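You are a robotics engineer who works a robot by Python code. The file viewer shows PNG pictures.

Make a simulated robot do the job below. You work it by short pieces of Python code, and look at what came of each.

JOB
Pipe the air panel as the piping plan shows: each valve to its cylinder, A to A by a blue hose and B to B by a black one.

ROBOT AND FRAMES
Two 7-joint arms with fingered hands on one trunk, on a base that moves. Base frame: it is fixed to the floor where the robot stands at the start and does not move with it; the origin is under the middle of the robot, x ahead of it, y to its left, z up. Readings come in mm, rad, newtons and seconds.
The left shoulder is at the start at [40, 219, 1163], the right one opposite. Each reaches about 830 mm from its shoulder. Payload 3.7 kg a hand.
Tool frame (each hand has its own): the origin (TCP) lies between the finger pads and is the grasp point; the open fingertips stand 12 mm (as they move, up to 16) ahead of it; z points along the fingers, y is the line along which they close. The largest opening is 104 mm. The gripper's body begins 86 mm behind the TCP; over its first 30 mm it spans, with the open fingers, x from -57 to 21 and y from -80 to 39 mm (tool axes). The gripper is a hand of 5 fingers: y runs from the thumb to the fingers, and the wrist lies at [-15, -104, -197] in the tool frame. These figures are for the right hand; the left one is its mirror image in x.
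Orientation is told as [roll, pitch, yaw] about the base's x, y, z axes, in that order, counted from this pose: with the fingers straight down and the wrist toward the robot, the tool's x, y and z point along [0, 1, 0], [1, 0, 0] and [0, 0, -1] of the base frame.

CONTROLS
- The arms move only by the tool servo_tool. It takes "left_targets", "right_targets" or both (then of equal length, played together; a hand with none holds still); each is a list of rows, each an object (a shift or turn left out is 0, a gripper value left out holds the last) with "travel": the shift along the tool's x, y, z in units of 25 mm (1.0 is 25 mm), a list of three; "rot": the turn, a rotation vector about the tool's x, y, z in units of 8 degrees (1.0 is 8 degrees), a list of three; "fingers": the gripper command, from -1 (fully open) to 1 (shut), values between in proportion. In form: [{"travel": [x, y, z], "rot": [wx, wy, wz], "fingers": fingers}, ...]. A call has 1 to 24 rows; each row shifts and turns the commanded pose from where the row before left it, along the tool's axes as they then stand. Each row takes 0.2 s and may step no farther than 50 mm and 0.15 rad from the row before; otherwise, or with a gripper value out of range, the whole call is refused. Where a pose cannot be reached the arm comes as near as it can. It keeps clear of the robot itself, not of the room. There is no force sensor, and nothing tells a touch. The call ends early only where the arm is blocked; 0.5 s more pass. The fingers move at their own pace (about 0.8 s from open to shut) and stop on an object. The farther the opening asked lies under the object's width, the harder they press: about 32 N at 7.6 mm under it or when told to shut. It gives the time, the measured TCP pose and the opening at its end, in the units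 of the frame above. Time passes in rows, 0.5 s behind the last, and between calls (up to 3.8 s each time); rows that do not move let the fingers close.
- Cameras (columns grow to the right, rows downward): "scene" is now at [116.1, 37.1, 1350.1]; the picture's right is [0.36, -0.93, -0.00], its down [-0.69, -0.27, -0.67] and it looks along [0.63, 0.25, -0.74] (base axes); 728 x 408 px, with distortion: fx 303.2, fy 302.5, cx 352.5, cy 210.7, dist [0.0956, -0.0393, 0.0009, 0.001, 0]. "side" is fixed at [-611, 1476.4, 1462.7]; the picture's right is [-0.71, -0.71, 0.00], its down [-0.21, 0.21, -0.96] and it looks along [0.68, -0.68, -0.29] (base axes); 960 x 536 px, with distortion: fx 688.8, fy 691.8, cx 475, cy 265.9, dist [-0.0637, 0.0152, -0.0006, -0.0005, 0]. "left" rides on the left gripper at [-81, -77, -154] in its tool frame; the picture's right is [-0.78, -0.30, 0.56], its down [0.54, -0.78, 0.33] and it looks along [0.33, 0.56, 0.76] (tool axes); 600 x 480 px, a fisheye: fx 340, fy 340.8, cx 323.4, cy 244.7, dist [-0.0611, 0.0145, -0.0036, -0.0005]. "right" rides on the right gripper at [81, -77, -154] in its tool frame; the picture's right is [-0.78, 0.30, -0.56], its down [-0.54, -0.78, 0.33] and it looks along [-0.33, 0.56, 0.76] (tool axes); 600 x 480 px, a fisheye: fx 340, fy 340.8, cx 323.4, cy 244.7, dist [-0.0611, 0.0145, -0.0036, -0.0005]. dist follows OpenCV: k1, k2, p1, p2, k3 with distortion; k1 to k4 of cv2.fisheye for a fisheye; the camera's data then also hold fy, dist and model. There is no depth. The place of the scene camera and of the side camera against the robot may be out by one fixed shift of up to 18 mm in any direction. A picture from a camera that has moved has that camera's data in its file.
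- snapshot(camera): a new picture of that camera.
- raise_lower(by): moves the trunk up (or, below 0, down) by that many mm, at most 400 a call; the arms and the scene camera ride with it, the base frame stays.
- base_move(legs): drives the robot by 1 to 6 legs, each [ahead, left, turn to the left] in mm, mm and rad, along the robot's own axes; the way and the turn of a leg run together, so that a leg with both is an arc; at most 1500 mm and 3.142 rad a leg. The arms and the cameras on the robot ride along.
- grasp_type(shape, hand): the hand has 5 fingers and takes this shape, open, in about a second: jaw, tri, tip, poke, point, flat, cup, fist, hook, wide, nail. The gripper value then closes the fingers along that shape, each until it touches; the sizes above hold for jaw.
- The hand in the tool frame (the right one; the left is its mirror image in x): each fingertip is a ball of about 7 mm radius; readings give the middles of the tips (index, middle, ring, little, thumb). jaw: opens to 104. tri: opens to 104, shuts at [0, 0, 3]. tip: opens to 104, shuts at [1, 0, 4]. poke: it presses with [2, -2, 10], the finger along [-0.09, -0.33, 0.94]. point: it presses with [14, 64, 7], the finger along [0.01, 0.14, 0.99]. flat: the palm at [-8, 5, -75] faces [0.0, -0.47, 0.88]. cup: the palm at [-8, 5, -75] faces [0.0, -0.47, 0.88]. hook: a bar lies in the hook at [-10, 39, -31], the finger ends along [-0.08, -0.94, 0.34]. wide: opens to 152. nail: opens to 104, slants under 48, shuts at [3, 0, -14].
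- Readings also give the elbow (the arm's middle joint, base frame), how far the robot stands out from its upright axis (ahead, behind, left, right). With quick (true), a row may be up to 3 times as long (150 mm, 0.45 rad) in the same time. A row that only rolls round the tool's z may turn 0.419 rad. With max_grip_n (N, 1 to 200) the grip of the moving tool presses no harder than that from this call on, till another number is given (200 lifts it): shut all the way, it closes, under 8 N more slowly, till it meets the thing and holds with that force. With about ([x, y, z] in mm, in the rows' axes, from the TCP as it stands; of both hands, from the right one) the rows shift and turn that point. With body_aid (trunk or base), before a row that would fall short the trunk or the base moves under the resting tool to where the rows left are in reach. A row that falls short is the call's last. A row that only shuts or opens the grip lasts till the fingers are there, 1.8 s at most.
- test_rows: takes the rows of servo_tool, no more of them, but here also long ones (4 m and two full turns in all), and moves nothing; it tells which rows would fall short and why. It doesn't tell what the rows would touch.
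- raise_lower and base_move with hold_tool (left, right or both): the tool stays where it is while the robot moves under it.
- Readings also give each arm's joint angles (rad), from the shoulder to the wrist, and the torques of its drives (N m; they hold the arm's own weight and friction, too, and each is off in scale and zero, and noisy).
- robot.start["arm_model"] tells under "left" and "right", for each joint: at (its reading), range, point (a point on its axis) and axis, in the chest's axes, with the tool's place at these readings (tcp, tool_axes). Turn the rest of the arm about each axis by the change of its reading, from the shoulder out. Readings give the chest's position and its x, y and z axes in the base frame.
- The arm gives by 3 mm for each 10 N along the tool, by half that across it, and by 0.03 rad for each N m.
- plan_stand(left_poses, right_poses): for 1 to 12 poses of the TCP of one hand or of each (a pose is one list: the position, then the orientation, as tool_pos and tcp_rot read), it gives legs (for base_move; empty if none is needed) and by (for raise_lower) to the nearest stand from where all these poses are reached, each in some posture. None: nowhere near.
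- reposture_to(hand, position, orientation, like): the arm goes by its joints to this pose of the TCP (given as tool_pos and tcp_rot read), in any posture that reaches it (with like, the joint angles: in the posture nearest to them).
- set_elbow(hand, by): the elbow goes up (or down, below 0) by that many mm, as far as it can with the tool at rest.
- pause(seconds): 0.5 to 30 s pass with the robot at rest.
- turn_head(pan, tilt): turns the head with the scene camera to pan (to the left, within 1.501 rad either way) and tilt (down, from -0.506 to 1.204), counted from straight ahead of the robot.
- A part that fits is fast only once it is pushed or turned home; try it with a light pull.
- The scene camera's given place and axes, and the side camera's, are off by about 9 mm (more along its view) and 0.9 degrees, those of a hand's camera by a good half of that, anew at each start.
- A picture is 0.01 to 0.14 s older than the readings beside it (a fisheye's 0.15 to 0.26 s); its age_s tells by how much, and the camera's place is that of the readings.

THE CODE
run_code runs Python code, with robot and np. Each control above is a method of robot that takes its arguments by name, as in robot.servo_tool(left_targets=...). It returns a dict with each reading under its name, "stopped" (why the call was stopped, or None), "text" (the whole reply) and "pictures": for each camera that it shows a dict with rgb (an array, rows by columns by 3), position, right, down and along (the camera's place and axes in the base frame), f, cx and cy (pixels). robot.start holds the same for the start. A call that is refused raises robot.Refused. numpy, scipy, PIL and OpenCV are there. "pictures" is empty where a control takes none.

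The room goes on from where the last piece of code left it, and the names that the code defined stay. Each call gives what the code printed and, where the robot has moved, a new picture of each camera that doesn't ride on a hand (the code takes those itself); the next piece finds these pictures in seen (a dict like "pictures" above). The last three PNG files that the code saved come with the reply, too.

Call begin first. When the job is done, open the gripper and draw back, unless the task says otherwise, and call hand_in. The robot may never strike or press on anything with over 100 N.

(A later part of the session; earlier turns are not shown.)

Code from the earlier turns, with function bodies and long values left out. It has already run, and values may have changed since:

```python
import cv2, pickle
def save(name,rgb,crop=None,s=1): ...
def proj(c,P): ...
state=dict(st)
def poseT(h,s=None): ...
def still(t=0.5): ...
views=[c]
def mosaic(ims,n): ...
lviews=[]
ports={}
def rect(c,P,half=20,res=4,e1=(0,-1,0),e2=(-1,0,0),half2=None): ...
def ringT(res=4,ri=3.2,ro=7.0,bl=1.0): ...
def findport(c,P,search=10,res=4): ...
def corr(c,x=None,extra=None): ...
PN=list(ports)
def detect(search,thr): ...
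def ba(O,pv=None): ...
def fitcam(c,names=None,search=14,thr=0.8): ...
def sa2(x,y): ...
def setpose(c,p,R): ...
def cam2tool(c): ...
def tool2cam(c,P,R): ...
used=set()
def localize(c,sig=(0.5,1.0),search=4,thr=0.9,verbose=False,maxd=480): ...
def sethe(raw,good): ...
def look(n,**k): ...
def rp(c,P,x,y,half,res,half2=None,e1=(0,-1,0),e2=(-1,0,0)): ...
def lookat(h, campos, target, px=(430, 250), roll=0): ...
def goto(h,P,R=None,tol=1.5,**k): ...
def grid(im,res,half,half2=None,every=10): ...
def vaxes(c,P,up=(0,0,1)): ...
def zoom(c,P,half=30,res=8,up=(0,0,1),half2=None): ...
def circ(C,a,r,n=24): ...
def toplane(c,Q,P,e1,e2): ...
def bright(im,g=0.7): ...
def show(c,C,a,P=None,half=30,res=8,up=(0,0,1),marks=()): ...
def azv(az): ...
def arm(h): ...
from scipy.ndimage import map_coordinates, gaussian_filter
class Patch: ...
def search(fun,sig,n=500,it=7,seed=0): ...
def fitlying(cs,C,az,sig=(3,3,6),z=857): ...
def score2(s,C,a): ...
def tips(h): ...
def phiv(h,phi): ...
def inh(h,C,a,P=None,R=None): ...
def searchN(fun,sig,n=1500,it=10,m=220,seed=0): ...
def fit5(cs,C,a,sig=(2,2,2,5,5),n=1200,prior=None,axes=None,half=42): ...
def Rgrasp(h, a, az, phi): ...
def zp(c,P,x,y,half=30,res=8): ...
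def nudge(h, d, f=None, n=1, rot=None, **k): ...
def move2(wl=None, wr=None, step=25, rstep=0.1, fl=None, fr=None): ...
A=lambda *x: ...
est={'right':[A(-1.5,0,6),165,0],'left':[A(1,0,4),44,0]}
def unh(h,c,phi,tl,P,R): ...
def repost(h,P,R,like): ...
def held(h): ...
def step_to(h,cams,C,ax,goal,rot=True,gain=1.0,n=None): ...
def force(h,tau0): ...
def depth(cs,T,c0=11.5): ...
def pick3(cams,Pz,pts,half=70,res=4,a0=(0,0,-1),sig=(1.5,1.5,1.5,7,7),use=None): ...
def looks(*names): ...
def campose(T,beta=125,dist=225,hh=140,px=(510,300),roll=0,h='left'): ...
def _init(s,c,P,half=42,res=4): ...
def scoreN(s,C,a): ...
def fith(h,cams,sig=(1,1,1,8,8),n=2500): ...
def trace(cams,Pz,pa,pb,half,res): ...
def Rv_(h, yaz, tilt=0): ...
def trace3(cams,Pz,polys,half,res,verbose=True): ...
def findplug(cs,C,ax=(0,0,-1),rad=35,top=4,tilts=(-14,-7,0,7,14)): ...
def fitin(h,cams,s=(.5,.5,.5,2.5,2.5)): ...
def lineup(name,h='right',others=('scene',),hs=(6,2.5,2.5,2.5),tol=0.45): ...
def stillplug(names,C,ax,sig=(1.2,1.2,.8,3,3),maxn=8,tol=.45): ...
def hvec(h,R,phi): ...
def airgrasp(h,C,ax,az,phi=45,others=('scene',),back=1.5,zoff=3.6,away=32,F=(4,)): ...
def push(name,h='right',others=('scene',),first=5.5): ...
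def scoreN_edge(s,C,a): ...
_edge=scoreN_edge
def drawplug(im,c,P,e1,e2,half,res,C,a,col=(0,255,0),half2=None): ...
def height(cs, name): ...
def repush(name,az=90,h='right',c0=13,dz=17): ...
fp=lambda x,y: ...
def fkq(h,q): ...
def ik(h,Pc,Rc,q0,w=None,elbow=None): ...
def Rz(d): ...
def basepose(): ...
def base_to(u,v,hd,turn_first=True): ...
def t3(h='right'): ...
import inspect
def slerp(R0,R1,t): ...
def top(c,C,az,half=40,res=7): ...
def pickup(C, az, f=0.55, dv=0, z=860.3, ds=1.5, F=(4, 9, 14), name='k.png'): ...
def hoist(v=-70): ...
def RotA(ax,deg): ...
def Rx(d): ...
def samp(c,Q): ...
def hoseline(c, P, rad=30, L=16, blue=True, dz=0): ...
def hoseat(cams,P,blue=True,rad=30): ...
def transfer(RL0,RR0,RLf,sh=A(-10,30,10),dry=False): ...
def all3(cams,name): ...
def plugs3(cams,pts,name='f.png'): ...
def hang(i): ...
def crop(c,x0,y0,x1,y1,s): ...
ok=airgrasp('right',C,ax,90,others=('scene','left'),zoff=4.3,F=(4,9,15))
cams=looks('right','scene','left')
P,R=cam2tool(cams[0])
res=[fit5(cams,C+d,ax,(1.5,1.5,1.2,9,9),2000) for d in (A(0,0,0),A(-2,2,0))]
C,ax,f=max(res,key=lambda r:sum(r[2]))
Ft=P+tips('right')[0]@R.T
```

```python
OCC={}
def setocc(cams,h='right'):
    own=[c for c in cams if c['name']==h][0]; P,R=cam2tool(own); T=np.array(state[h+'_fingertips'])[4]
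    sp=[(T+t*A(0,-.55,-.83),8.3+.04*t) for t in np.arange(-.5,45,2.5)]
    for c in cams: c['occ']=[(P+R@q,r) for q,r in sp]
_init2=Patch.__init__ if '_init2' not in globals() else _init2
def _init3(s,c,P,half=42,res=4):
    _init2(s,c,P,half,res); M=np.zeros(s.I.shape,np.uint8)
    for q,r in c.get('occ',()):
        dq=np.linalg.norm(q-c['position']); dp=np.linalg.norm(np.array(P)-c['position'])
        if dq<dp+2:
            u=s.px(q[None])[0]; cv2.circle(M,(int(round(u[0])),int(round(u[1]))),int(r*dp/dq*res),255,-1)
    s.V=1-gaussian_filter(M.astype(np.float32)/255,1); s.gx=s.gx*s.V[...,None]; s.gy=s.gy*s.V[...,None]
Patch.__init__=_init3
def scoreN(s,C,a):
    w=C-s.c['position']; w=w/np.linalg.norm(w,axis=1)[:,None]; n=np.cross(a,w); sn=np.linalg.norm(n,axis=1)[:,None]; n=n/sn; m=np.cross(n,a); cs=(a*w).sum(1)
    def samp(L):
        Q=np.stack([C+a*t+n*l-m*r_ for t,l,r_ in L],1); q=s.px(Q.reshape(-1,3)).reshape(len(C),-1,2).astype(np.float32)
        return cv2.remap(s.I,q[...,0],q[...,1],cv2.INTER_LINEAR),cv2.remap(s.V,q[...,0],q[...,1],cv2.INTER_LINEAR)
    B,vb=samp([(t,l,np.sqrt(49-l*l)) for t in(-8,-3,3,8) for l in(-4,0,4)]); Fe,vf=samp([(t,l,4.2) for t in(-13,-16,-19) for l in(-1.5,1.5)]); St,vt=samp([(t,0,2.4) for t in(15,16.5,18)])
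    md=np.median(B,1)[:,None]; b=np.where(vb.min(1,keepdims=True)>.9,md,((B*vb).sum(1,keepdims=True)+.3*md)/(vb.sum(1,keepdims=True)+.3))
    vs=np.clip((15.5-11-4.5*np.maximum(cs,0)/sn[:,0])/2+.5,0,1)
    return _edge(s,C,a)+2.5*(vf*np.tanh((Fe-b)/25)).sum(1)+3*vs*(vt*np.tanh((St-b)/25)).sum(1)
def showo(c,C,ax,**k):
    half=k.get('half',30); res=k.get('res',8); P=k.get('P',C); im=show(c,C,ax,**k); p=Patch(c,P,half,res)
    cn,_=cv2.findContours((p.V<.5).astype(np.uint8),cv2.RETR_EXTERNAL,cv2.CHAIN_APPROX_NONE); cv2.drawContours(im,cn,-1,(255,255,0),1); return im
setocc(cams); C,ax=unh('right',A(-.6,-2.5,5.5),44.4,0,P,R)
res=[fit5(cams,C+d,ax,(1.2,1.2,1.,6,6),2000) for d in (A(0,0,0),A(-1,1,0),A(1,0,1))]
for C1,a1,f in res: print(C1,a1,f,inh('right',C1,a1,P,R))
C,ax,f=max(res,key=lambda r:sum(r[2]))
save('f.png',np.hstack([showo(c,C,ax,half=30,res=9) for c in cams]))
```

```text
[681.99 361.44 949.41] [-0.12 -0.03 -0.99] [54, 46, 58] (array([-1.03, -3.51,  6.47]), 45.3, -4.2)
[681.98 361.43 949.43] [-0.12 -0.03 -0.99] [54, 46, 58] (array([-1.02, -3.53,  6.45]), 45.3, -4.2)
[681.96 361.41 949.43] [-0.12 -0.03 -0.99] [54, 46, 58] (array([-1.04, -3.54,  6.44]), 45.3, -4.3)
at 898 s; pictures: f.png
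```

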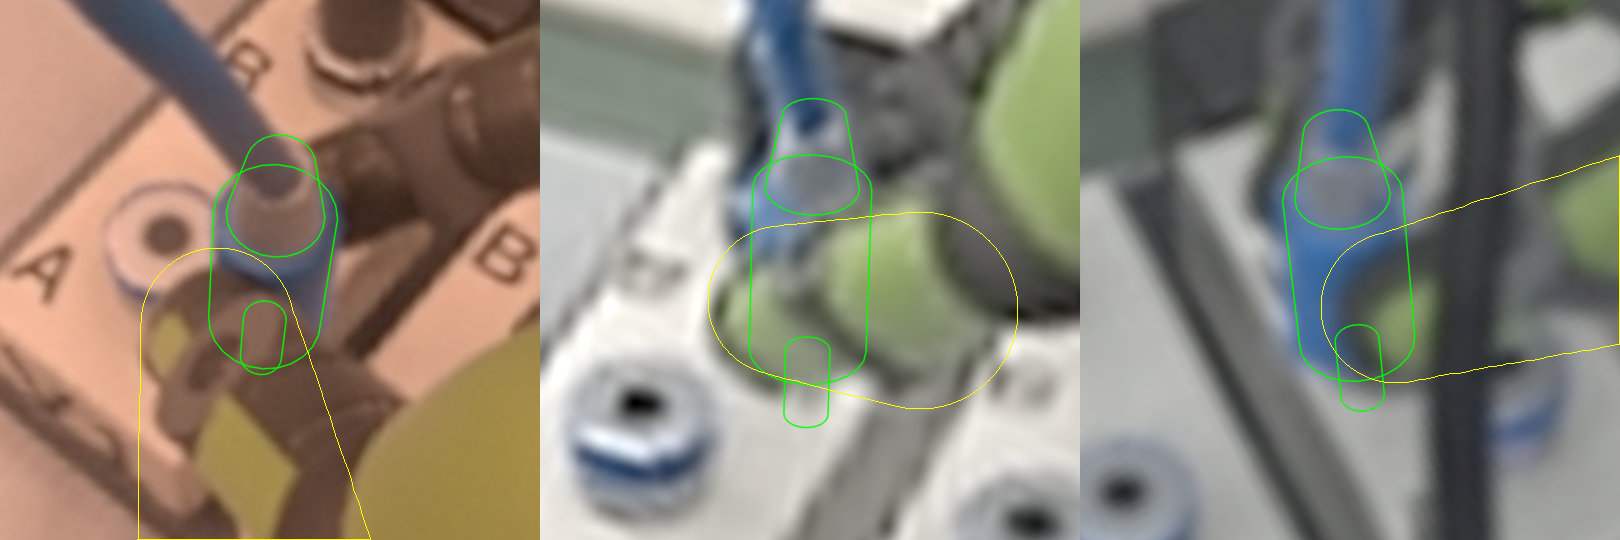

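```python
GEO=dict(rb=6.55,sb0=-11,sb1=11,rs=2.5,st=20,rf0=5.2,rf1=3.5,sf=-20.5,rh=3.0)
class RP:
    def __init__(s,c,C,ax,half=25,sy=.8,sc=1.5):
        s.c=c; s.P=np.array(C,float); s.half=half; d=np.linalg.norm(s.P-c['position']); s.e1,s.e2=vaxes(c,s.P)
        s.mmpx=1/np.linalg.norm(proj(c,s.P+s.e1*.5)-proj(c,s.P-s.e1*.5)); s.res=res=max(1.2,min(3,1.8/s.mmpx)); s.res=res=round(2*half*res)/(2*half)
        im=rect(c,s.P,half+1e-6,res,s.e1,s.e2).astype(np.float32); s.Y=cv2.cvtColor(im/255,cv2.COLOR_RGB2YCrCb)*255; s.n=im.shape[0]
        s.sy=sy*s.mmpx*res; s.sc=sc*s.mmpx*res; g=(np.arange(s.n)+.5)/res-half; s.X,s.Yy=np.meshgrid(g,g)
        M=np.zeros((s.n,s.n),np.uint8)
        for q,r in c.get('occ',()):
            dq=np.linalg.norm(q-c['position'])
            if dq<d+2: u=s.px(q[None])[0]; cv2.circle(M,(int(round(u[0])),int(round(u[1]))),int(round((r*d/dq+.5*s.mmpx)*res)),1,-1)
        s.occ=M>0; s.prep(C,ax)
    def px(s,Q): return (toplane(s.c,Q,s.P,s.e1,s.e2)+s.half)*s.res-.5
    def poly(s,Q):
        # anti-aliased convex polygon by signed distance
        h=cv2.convexHull(s.px(Q).astype(np.float32))[:,0].astype(np.float32); e=np.roll(h,-1,0)-h; nn=np.c_[e[:,1],-e[:,0]]; nn/=np.linalg.norm(nn,axis=1)[:,None]+1e-9
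        if ((h.mean(0)-h[0])@nn[0])>0: nn=-nn
        x0,y0=np.clip(np.floor(h.min(0))-2,0,s.n).astype(int); x1,y1=np.clip(np.ceil(h.max(0))+3,0,s.n).astype(int); o=np.zeros((s.n,s.n),np.float32)
        if x1>x0 and y1>y0:
            xs=np.arange(x0,x1,dtype=np.float32); ys=np.arange(y0,y1,dtype=np.float32)
            d=(xs[None,:,None]*nn[:,0]+ys[:,None,None]*nn[:,1]-(h*nn).sum(1)).max(2); o[y0:y1,x0:x1]=np.clip(.5-d,0,1)
        return o
    def layers(s,C,a,G=None):
        G=G or GEO; e=np.cross(a,s.e2); e/=np.linalg.norm(e); e=np.cross(a,np.cross(s.e1,a)); e/=np.linalg.norm(e); f=np.cross(a,e); t=np.arange(20)*np.pi/10; cs=np.cos(t)[:,None]*e+np.sin(t)[:,None]*f
        ci=lambda s0,r:C+a*s0+r*cs
        L=[np.vstack([ci(G['sb1'],G['rs']),ci(G['st'],G['rs']*.95)]),np.vstack([ci(G['sb0'],G['rb']),ci(G['sb1'],G['rb'])]),ci(G['sb0'],G['rb']),np.vstack([ci(G['sf'],G['rf1']),ci(G['sb0'],G['rf0'])]),np.vstack([ci(G['sf']-9,G['rh']),ci(G['sf'],G['rh'])])]
        w=C-s.c['position']; al=[s.poly(Q) for Q in L]
        order=[4,3,2,1,0] if a@w>0 else [0,1,3,4,2]
        rem=np.ones((s.n,s.n),np.float32); out=[None]*5
        for k in order: out[k]=al[k]*rem; rem=rem*(1-al[k])
        q=toplane(s.c,np.array([C,C+a*10]),s.P,s.e1,s.e2); d=q[1]-q[0]; d/=np.linalg.norm(d); l=((s.X-q[0,0])*d[1]-(s.Yy-q[0,1])*d[0]).astype(np.float32); tt=((s.X-q[0,0])*d[0]+(s.Yy-q[0,1])*d[1]).astype(np.float32)/10
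        B=[out[0],out[0]*l/3,out[1],out[1]*l/6,out[1]*(l/6)**2,out[1]*tt,out[2],out[2]*l/6,out[3],out[3]*l/5,out[3]*(l/5)**2,out[4],out[4]*l/3]
        return np.stack(B+[rem],-1),out
    def prep(s,C,a):
        B,out=s.layers(C,a); sil=(B[...,-1]<.9).astype(np.uint8); dist=cv2.distanceTransform(1-sil,cv2.DIST_L2,3)
        q=s.px(np.array([C+a*(GEO['sf']-9)]))[0]; hose=np.zeros_like(sil); cv2.circle(hose,(int(q[0]),int(q[1])),int(round(4.2*s.res)),1,-1)
        q=s.px(np.array([C+a*(GEO['sf']-1)]))[0]; cv2.circle(hose,(int(q[0]),int(q[1])),int(round(2.6*s.res)),0,-1)
        s.BG=np.zeros_like(s.Y)
        for k,sg in enumerate((s.sy,s.sc,s.sc)):
            W=((dist>1.3*sg+.5)&~s.occ&(hose==0)).astype(np.float32); num=0;den=0
            for r,ww in ((1.0*sg+.5,1),(3*sg+2,1e-2),(20,1e-5)): num=num+ww*cv2.GaussianBlur(s.Y[...,k]*W,(0,0),r); den=den+ww*cv2.GaussianBlur(W,(0,0),r)
            s.BG[...,k]=num/(den+1e-12)
        s.use=(dist<1.3*s.sy+.5)&~s.occ&(hose==0); s.w=np.ones((s.use.sum(),3))
    def resid(s,C,a,G=None,img=False):
        B,out=s.layers(C,a,G); r=[]; Bl={sg:cv2.GaussianBlur(B,(0,0),sg) for sg in (s.sy,s.sc)}; pr=s.Y.copy()
        for k,(sg,nz) in enumerate(((s.sy,9),(s.sc,4),(s.sc,4))):
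            Bb=Bl[sg][s.use]; y=s.Y[...,k][s.use]-Bb[:,-1]*s.BG[...,k][s.use]; X=Bb[:,:-1]; w=s.w[:,k]/(1+2*Bb[:,-1]*(1-.0))**.5
            m0=(s.Y[...,k][s.use]).mean(); p0=np.zeros(13); p0[[0,2,6,8,11]]=m0
            Xw=X*w[:,None]; co=p0+np.linalg.solve(Xw.T@Xw+.15*np.eye(13),Xw.T@((y-X@p0)*w)); e=(y-X@co)/nz; r.append(e/(1+2*Bb[:,-1])**.5)
            if img: pr[...,k][s.use]=X@co+Bb[:,-1]*s.BG[...,k][s.use]
        r=np.stack(r,1)
        if img: return np.clip(cv2.cvtColor(pr/255,cv2.COLOR_YCrCb2RGB)*255,0,255).astype(np.uint8)
        return r/(s.mmpx*s.res)
def fitr(cs,C,ax,prior=None,it=4,verbose=False,geo=None):
    C=np.array(C,float); ax=np.array(ax,float)/np.linalg.norm(ax); ps=[RP(c,C,ax) for c in cs]
    for o in range(it):
        e=np.cross(ax,[.9,.3,.2]); e/=np.linalg.norm(e); f=np.cross(ax,e); C0,a0=C,ax
        def un(x): b=a0+np.radians(x[3])*e+np.radians(x[4])*f; return C0+x[:3],b/np.linalg.norm(b)
        def fun(x):
            Cc,aa=un(x); r=[(p.resid(Cc,aa)*p.w).ravel() for p in ps]; r.append(x/A(1.5,1.5,1.5,5,5)*.7)
            if prior: r.append(prior(Cc,aa))
            return np.concatenate(r)
        x=np.zeros(5)
        for k in range(3):
            r0=fun(x); J=np.stack([(fun(x+d)-r0)/d.sum() for d in np.diag([.08,.08,.08,.3,.3])],1); dx=-np.linalg.lstsq(J,r0,rcond=None)[0]
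            best=min([(np.sum(fun(x+t*dx)**2),t) for t in (1,2.2)]); x=x+best[1]*dx if best[0]<r0@r0 else x
        C,ax=un(x)
        for p in ps:
            p.prep(C,ax); r=p.resid(C,ax)*(p.mmpx*p.res); p.w=1/np.sqrt(1+r**2/1.5)
        if verbose: print(C,ax)
    return C,ax,[round(float(np.sqrt(((p.resid(C,ax)*(p.mmpx*p.res))**2).mean())),2) for p in ps],ps
def showr(ps,C,ax,size=400):
    rs=lambda im:cv2.resize(bright(im),(size,size),interpolation=cv2.INTER_CUBIC)
    return np.vstack([np.hstack([show(p.c,C,ax,P=p.P,half=25,res=size/50) for p in ps]),np.hstack([rs(p.resid(C,ax,img=True)) for p in ps])])
import time; t0=time.time()
C1,a1,f,ps=fitr(cams,C,ax,it=6,verbose=True); print(f,inh('right',C1,a1,P,R),time.time()-t0)
save('f.png',showr(ps,C1,a1,500))
```

```text
[682.85 361.41 948.71] [-0.05 -0.03 -1.  ]
[682.93 361.53 948.59] [-0.05 -0.02 -1.  ]
[682.96 361.56 948.59] [-0.05 -0.02 -1.  ]
[682.98 361.58 948.56] [-0.05 -0.02 -1.  ]
[682.97 361.57 948.59] [-0.05 -0.02 -1.  ]
[682.97 361.57 948.59] [-0.05 -0.02 -1.  ]
[0.62, 1.17, 0.45] (array([-1.47, -2.5 ,  7.12]), 44.7, 0.1) 4.445247650146484
at 898 s; pictures: f.png
```

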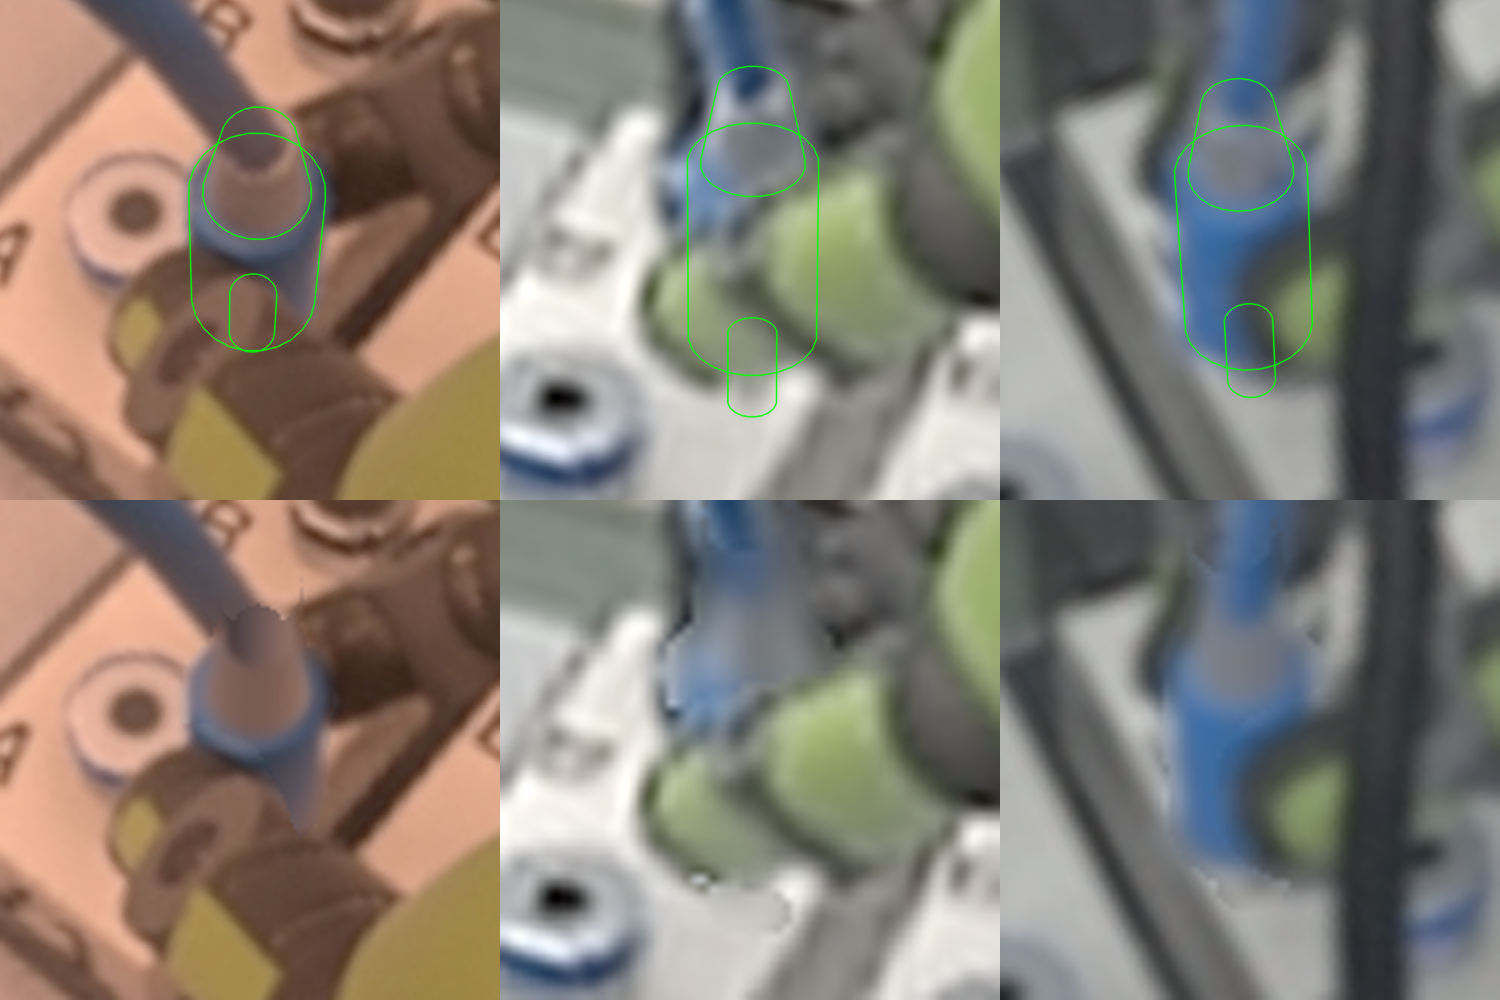

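```python
src_layers=inspect.getsource(RP.layers); src_prep=inspect.getsource(RP.prep)
import textwrap
exec(textwrap.dedent(src_layers).replace("G['sf']-9","G['sf']-4").replace('def layers','def _layers')); RP.layers=_layers
exec(textwrap.dedent(src_prep).replace("GEO['sf']-9","GEO['sf']-7").replace("4.2*s.res","5.5*s.res").replace("GEO['sf']-1)","GEO['sf']+1.5)").replace("2.6*s.res","3.8*s.res").replace('def prep','def _prep')); RP.prep=_prep
_rpi=RP.__init__ if '_rpi' not in globals() else _rpi
def _rpi2(s,c,C,ax,half=25): _rpi(s,c,C,ax,half,*{'scene':(.55,1.1),'right':(.75,1.4),'left':(.85,1.4)}[c['name']])
RP.__init__=_rpi2
def fitin(h,cams,s=(.6,.6,.6,3,3),it=3):
    own=[c for c in cams if c['name']==h][0]; P,R=cam2tool(own); C0,a0=unh(h,*est[h],P,R); setocc(cams,h)
    vis=[c for c in cams if (lambda u:12<u[0]<c['rgb'].shape[1]-12 and 12<u[1]<c['rgb'].shape[0]-12)(proj(c,C0))]
    C,ax,f,ps=fitr(vis,C0,a0,prior=lambda C,a:np.r_[(C-C0)/s[0],np.degrees(a-a0)/s[3]],it=it); est[h]=list(inh(h,C,ax,P,R)); global lastps; lastps=ps
    return C,ax,f
def lineup(name,h='right',others=('scene',),hs=(6,2.5,2.5,2.5),tol=0.4,rot=True):
    T=ports[name]; cams=[look(n) for n in (h,)+others]; C,ax,f=fitin(h,cams); print('start',est[h],f)
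    for i,hh in enumerate(hs):
        step_to(h,cams,C,ax,T+A(0,0,hh),rot=rot and (i<1 or (i<2 and np.hypot(*ax[:2])>.06)))
        cams=looks(h,*others); C,ax,f=fitin(h,cams); e=C+20*ax-T; print(state['time'],ax,est[h],f,'tip-port',e,[c['nports'] for c in cams])
        if hh<3 and np.hypot(*e[:2])<tol: break
    globals()['lcams']=cams
    save('l.png',np.vstack([np.hstack([show(c,C,ax,P=T+A(0,0,18),half=30,res=8,marks=[T]) for c in cams]),np.hstack([show(c,None,None,P=T+A(0,0,18),half=30,res=8) for c in cams])]))
    return e
est['right']=list(inh('right',C1,a1,P,R))
move2([(poseT('left')[0]+A(3,14,-10),poseT('left')[1])],[(poseT('right')[0]+A(6,20,-6),poseT('right')[1])],step=8)
still(.6); e=lineup('V1A',others=('scene','left'))
```

```text
start [array([-0.6 , -2.9 ,  5.91]), 44.4, -1.2] [0.61, 0.83, 0.41]
901.8 [-0.  0. -1.] [array([-1.08, -2.37,  7.08]), 44.3, -0.9] [0.62, 0.69, 0.36] tip-port [-0.54 -0.04  6.85] [0, 10, 6]
905.7 [-0.01  0.   -1.  ] [array([-1.88, -1.4 ,  8.18]), 44.1, -1.6] [0.86, 0.72, 0.46] tip-port [ 3.07 -0.41  0.74] [1, 9, 5]
906.9 [-0.03  0.01 -1.  ] [array([-0.95, -2.11,  6.7 ]), 43.7, -2.5] [0.79, 0.82, 0.45] tip-port [-2.88 -0.28  1.54] [0, 9, 5]
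908.1 [-0.02  0.   -1.  ] [array([-1.15, -2.12,  6.81]), 44.1, -2.1] [0.76, 0.77, 0.51] tip-port [ 0.6  -0.45  3.67] [0, 9, 5]
at 908 s; pictures: scene, side, l.png
```

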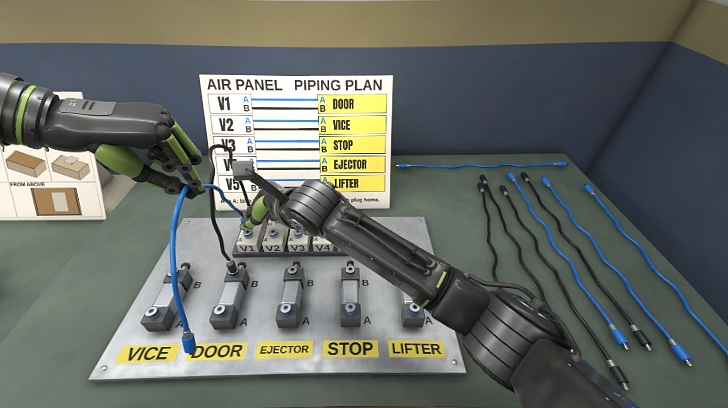

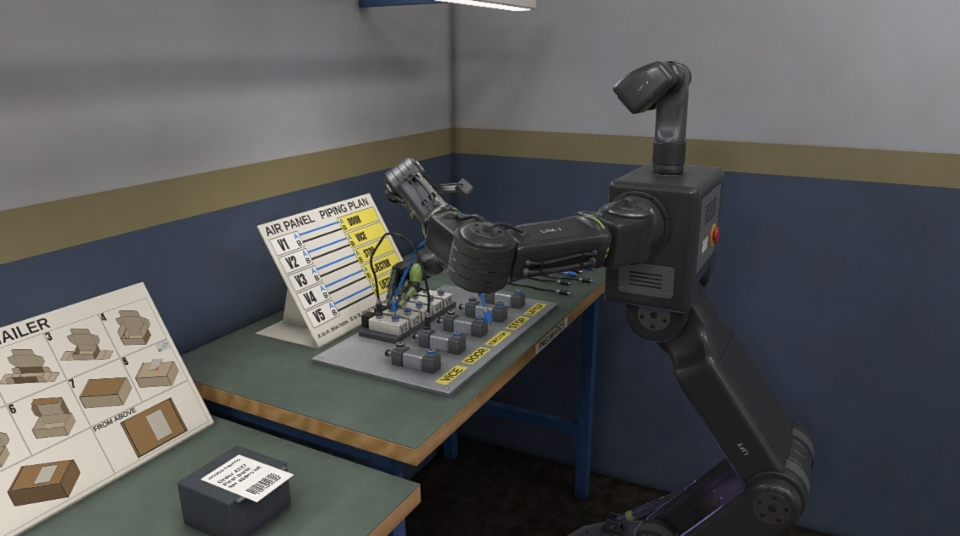

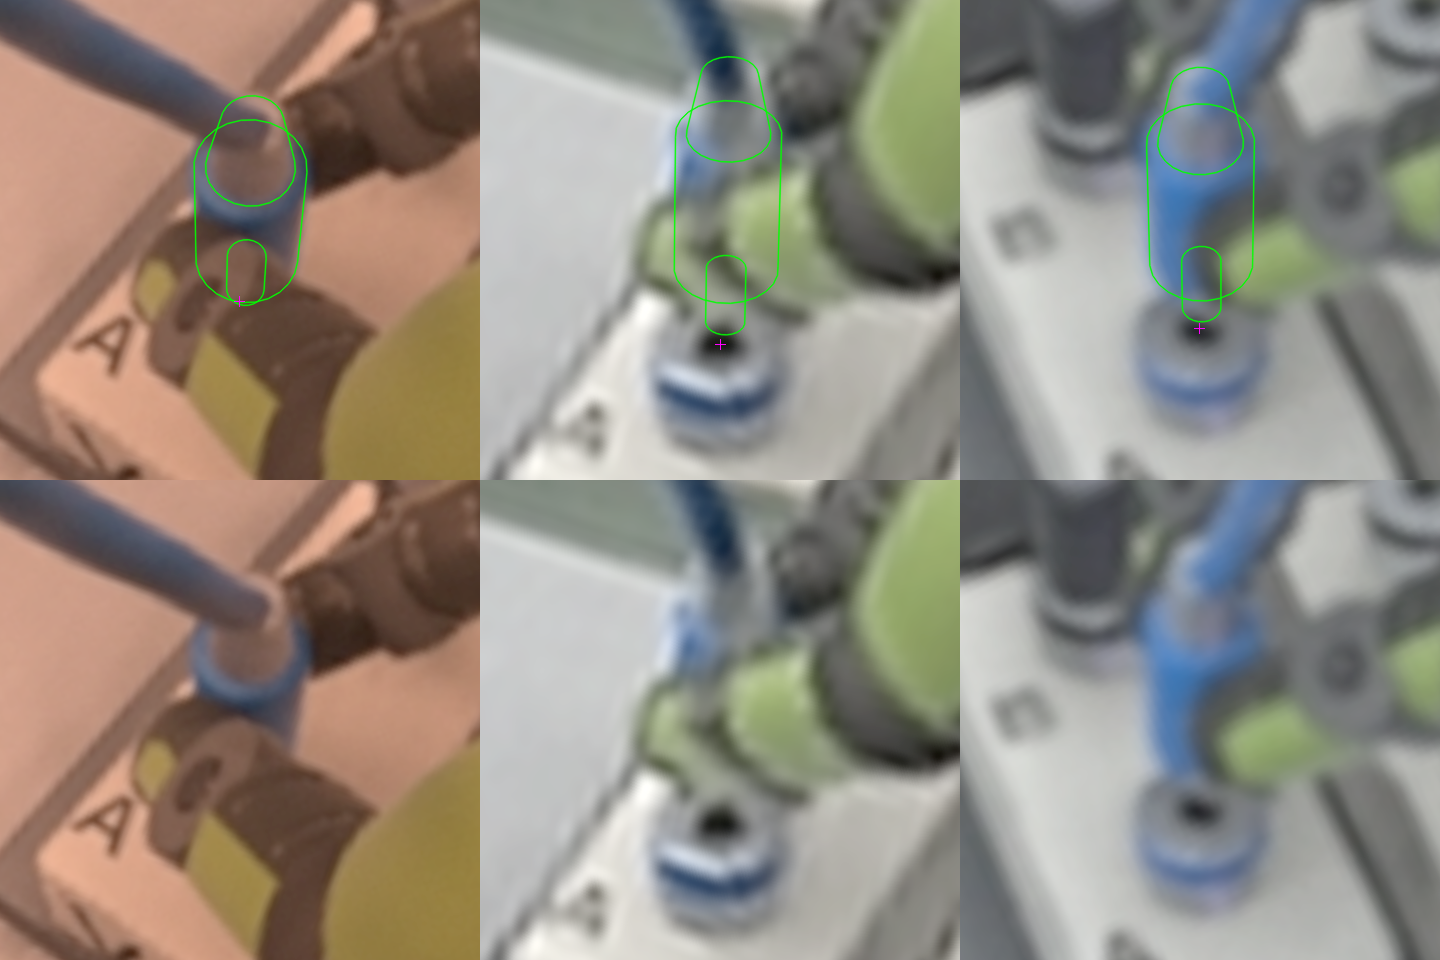

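```python
c=lcams[0]; im=cv2.resize(bright(c['rgb']),None,fx=2.4,fy=2.4,interpolation=cv2.INTER_CUBIC)
for n in PN:
    uv=proj(c,ports[n])
    if 8<uv[0]<592 and 8<uv[1]<472:
        u,s_=findport(c,ports[n],4); print(n,uv,None if u is None else u-uv,round(s_,2),round(np.linalg.norm(ports[n]-c['position'])))
        cv2.drawMarker(im,(int((uv[0]+.5)*2.4),int((uv[1]+.5)*2.4)),(0,255,0),cv2.MARKER_CROSS,8,1)
save('c5.png',im)
```

```text
VICEB [132.88 398.56] [-0.19 -0.42] 0.45 254
DOORB [263.2  462.92] [2.29 3.3 ] 0.51 204
V1A [314.57 331.89] None 0 207
V1B [334.49 272.95] None 0 226
V2A [396.03 348.78] None 0 200
V2B [408.96 285.88] None 0 219
V3A [477.01 361.4 ] None 0 205
V3B [482.36 297.61] None 0 224
V4A [547.89 368.57] None 0 222
V4B [547.42 307.06] None 0 240
at 908 s; pictures: c5.png
```

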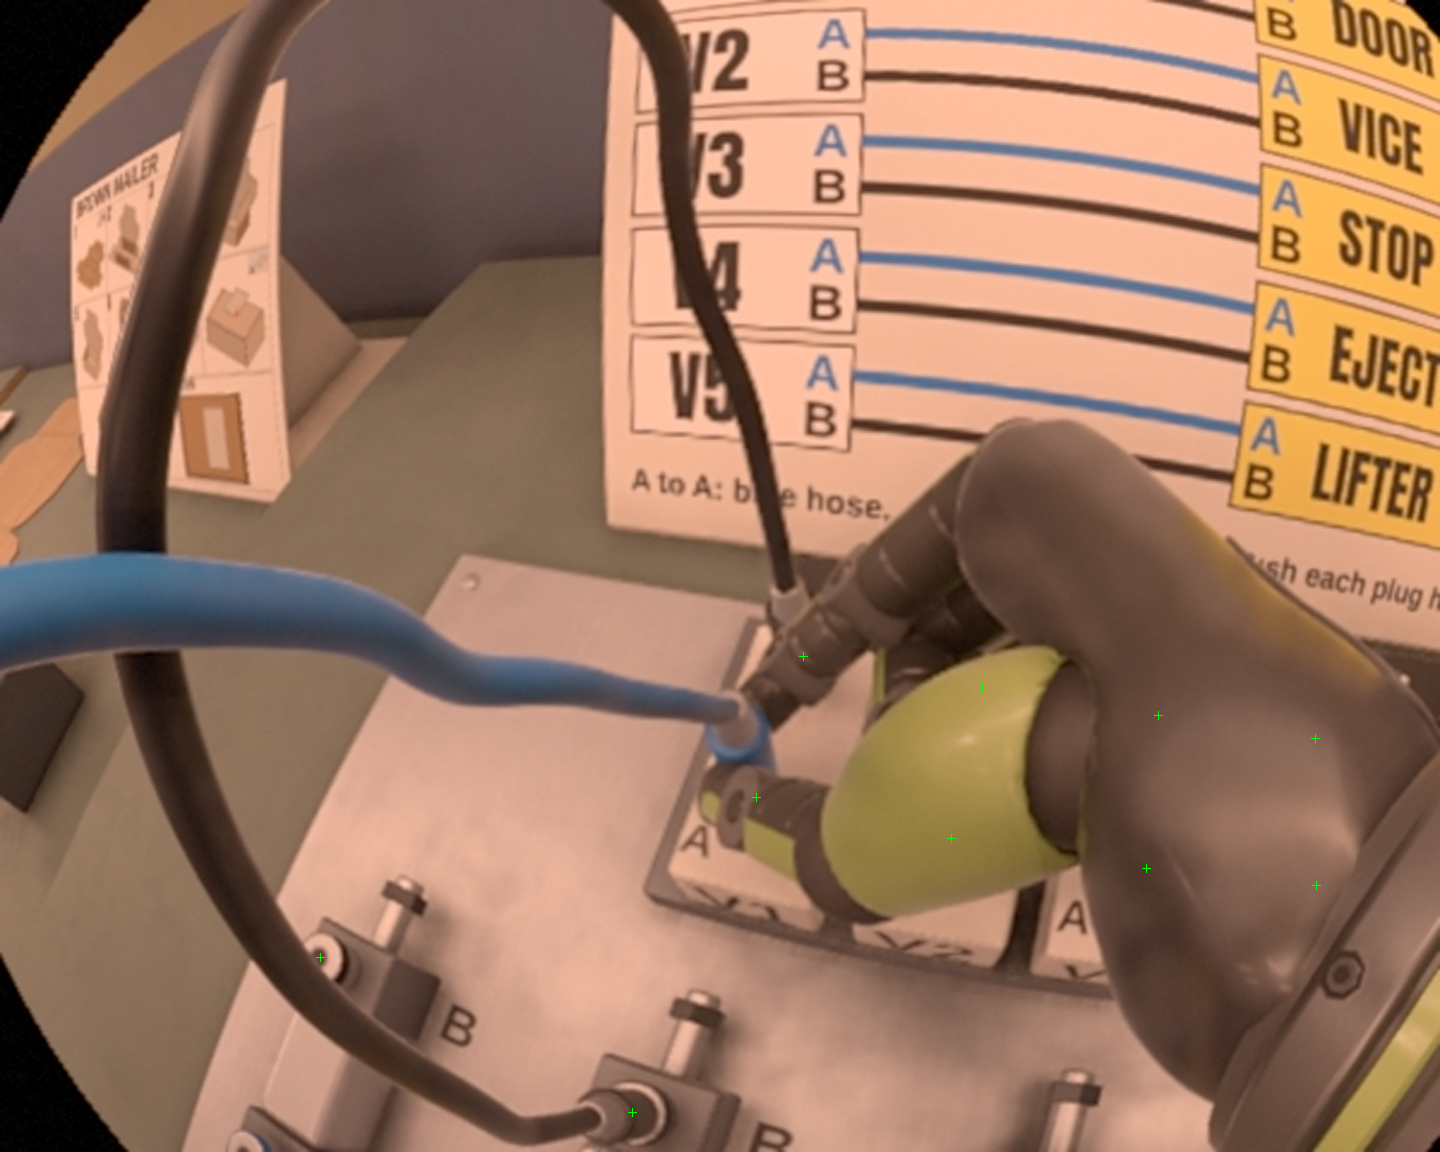

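```python
print(len(views),len(lviews))
u0=set(used); used.clear()
LV=[]
for v in list(views)+list(lviews):
    c=localize(v); LV.append(c); print(c['name'],c['nports'],c['position'],c['along'])
used|=u0
save('c6.png',mosaic([cv2.resize(bright(c['rgb']),(390,312)) for c in LV[:20]],5))
```

```text
15 14
right 12 [ 529.9   200.21 1176.29] [ 0.55  0.29 -0.78]
right 4 [ 526.99  351.02 1148.01] [ 0.56  0.29 -0.78]
right 4 [ 616.49  310.12 1148.38] [ 0.56  0.29 -0.78]
right 13 [ 619.58  177.08 1147.49] [ 0.56  0.28 -0.78]
right 15 [ 618.46   59.81 1147.66] [ 0.55  0.29 -0.78]
right 15 [ 485.99   52.04 1149.23] [ 0.56  0.29 -0.78]
right 11 [ 489.1   -51.19 1156.8 ] [ 0.56  0.29 -0.78]
right 15 [ 557.31   55.5  1157.55] [ 0.38  0.49 -0.78]
right 11 [ 553.68  220.18 1165.06] [ 0.48  0.28 -0.83]
right 11 [ 513.56  270.62 1157.71] [ 0.63 -0.02 -0.78]
right 15 [ 552.43  211.21 1163.65] [ 0.52 -0.21 -0.83]
right 17 [ 464.94  251.95 1146.99] [ 0.68 -0.23 -0.7 ]
right 16 [ 462.71  111.92 1153.95] [ 0.68 -0.23 -0.7 ]
right 10 [ 566.65  131.75 1147.45] [ 0.56  0.48 -0.68]
right 8 [ 487.26  248.94 1145.65] [ 0.56  0.29 -0.78]
left 16 [ 526.11  523.1  1196.07] [ 0.55 -0.1  -0.83]
left 17 [ 525.9   495.04 1159.42] [ 0.55 -0.3  -0.78]
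left 15 [ 621.59  547.43 1149.16] [ 0.55 -0.31 -0.77]
left 12 [ 618.09  426.04 1148.58] [ 0.55 -0.31 -0.78]
left 11 [ 529.93  342.15 1148.08] [ 0.55 -0.31 -0.78]
left 10 [ 489.16  646.3  1148.35] [ 0.56 -0.3  -0.77]
left 15 [ 552.62  570.86 1158.65] [ 0.37 -0.51 -0.78]
left 15 [ 551.43  407.08 1165.81] [ 0.47 -0.3  -0.83]
left 15 [ 514.31  351.12 1157.24] [ 0.63  0.01 -0.78]
left 11 [ 553.73  446.94 1165.  ] [ 0.53  0.19 -0.83]
left 15 [ 466.05  393.48 1141.26] [ 0.68  0.21 -0.7 ]
left 10 [ 465.7   542.84 1150.09] [ 0.68  0.21 -0.7 ]
left 15 [ 563.75  537.93 1152.04] [ 0.55 -0.5  -0.67]
left 8 [ 491.86  600.12 1142.02] [ 0.74  0.11 -0.67]
at 908 s; pictures: c6.png
```

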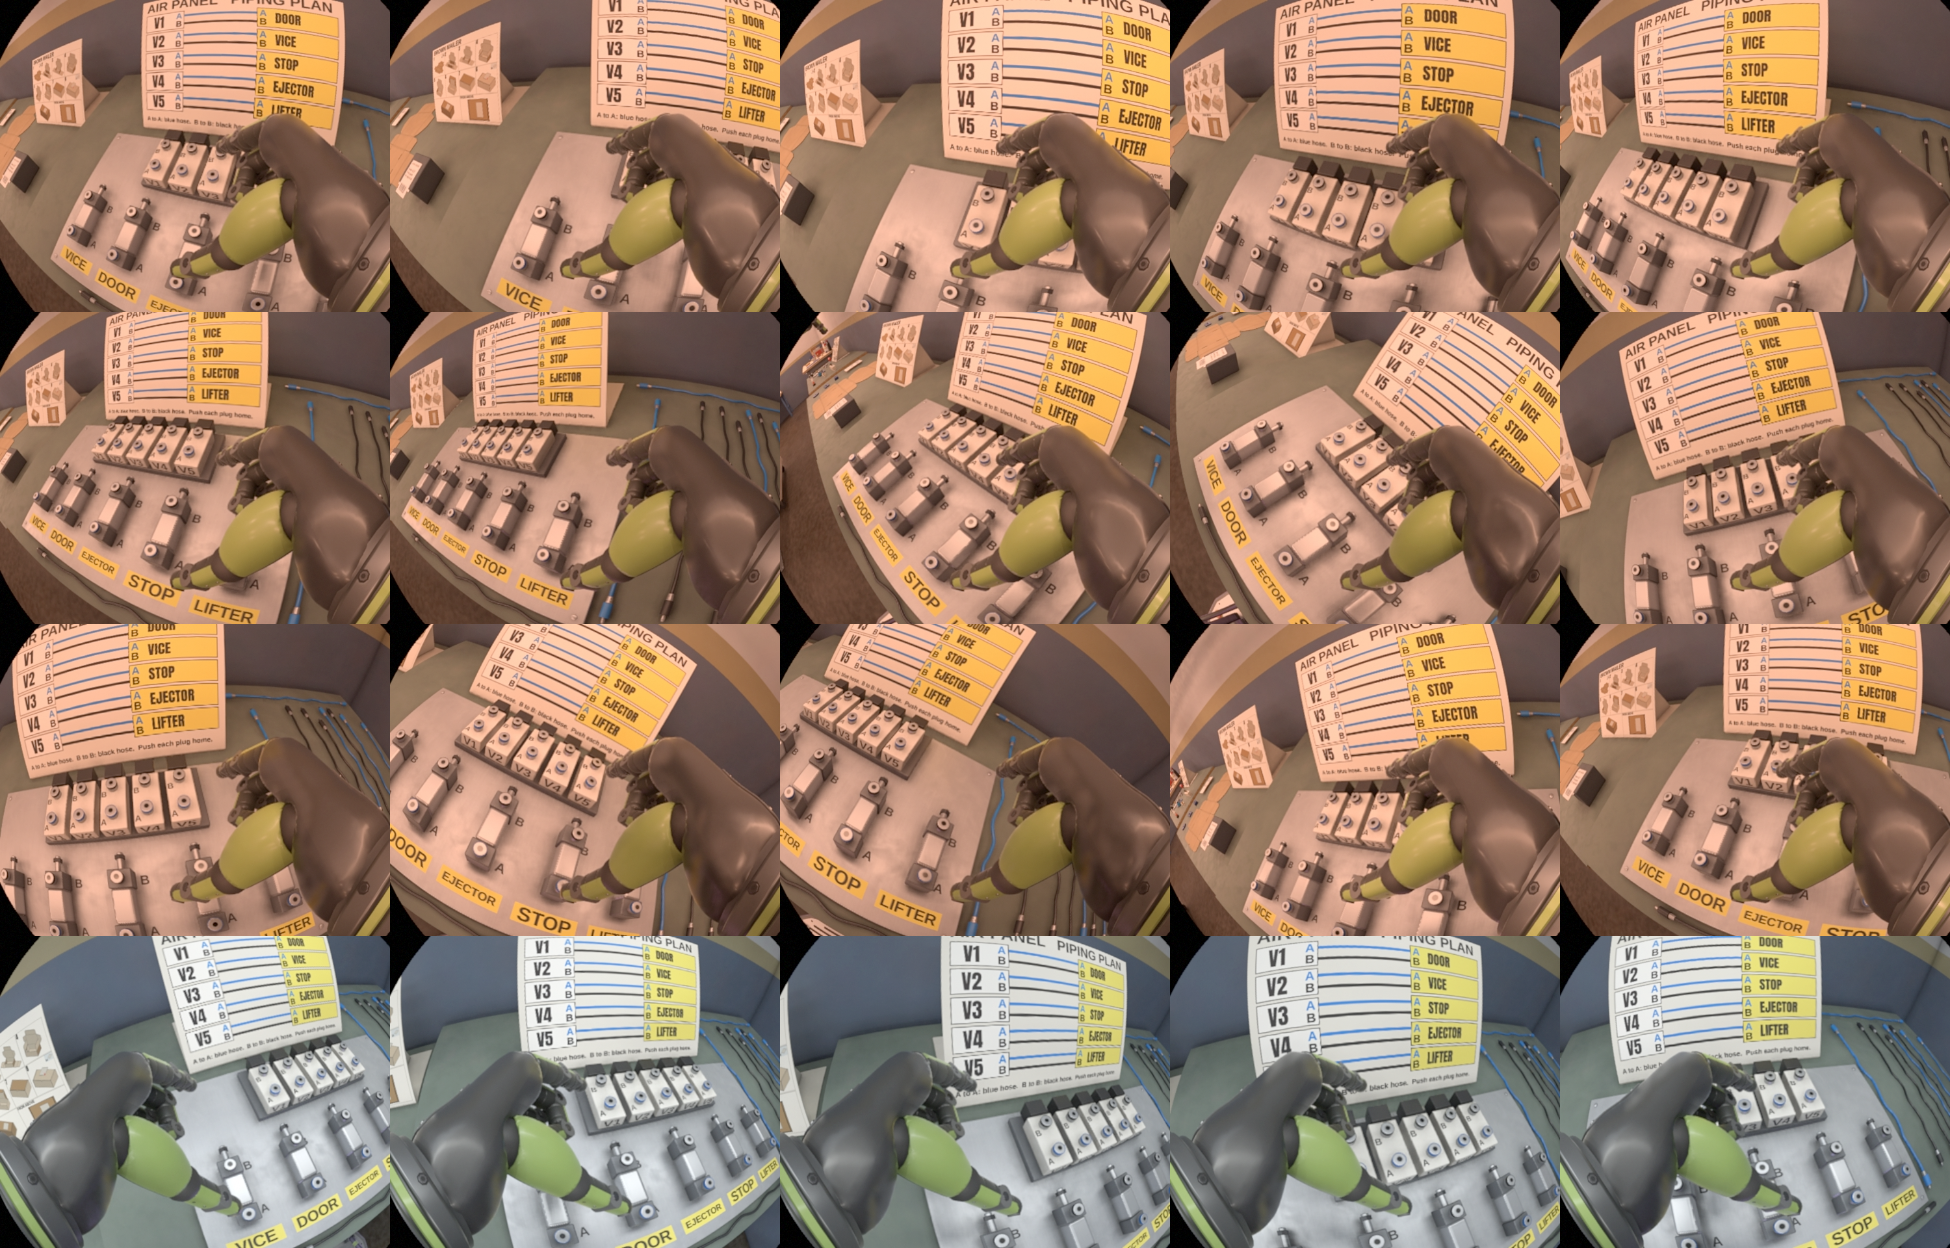

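```python
def grey(im): return im.astype(np.float32).mean(2)
def hp(g,s=12): g=np.log(g+8); return g-cv2.GaussianBlur(g,(0,0),s)
def bplane(x):
    l=np.radians(x[1]); e1=Rz(x[2])@A(0,-1,0); e2=Rz(x[2])@A(-np.sin(l),0,-np.cos(l)); return A(x[0],294,985),e1,e2
def bscore(x,vs,res=.5,bl=1.5):
    P,e1,e2=bplane(x); G=[cv2.GaussianBlur(hp(grey(rect(c,P+A(0,0,0),190,res,e1,e2,half2=110)),8),(0,0),bl) for c in vs]; G=[np.clip(g,-.4,.4) for g in G]
    m=np.mean(G,0); return m.var()/np.mean([g.var() for g in G])
vs=[LV[i] for i in (0,4,11,14,15,16)]
best=max((bscore((u,l,0),vs,.25),u,l) for u in range(830,960,6) for l in (10,15,20,25,30,35)); print(best)
from scipy.optimize import minimize
x=minimize(lambda x:-bscore(x,vs,.5,1.2),[best[1],best[2],0],method='Nelder-Mead',options=dict(initial_simplex=np.array([best[1],best[2],0])+np.vstack([np.zeros(3),np.diag([4,3,2])]),xatol=.05,fatol=1e-4)); print(x.x,x.fun)
x=minimize(lambda x:-bscore(x,vs,1,.8),x.x,method='Nelder-Mead',options=dict(initial_simplex=x.x+np.vstack([np.zeros(3),np.diag([1,.5,.5])]),xatol=.03,fatol=1e-4)); print(x.x,x.fun); XB=x.x
def med(P,e1,e2,half,half2,res,vs):
    G=[]
    for c in vs:
        im=grey(rect(c,P,half,res,e1,e2,half2=half2)); g=hp(im,10*res); g[im<2]=np.nan; G.append(g)
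    return np.nan_to_num(np.nanmedian(G,0))
MB=med(*bplane(XB),215,150,2,LV); MP=med(A(613,286,856),A(0,-1,0),A(-1,0,0),290,170,2,LV)
for z in np.arange(890,906,1.):
    G=[hp(grey(rect(c,A(712,287,z),125,2,half2=45)),10) for c in LV[3:8]+LV[10:12]+LV[15:18]]; print(z,round(np.mean(G,0).var()/np.mean([g.var() for g in G]),3),end='; ')
vis=lambda M:np.clip(160+200*M,0,255).astype(np.uint8)
save('c7.png',mosaic([np.dstack([vis(MB)]*3),np.dstack([vis(MP)]*3)],1))
```

```text
(np.float32(0.6478038), 890, 35)
[894.59  30.57   0.54] -0.8196818828582764
[894.72  30.06   0.58] -0.8725174069404602
890.0 0.161; 891.0 0.18; 892.0 0.209; 893.0 0.252; 894.0 0.314; 895.0 0.392; 896.0 0.473; 897.0 0.545; 898.0 0.586; 899.0 0.574; 900.0 0.509; 901.0 0.429; 902.0 0.363; 903.0 0.322; 904.0 0.305; 905.0 0.298;
at 908 s; pictures: c7.png
```

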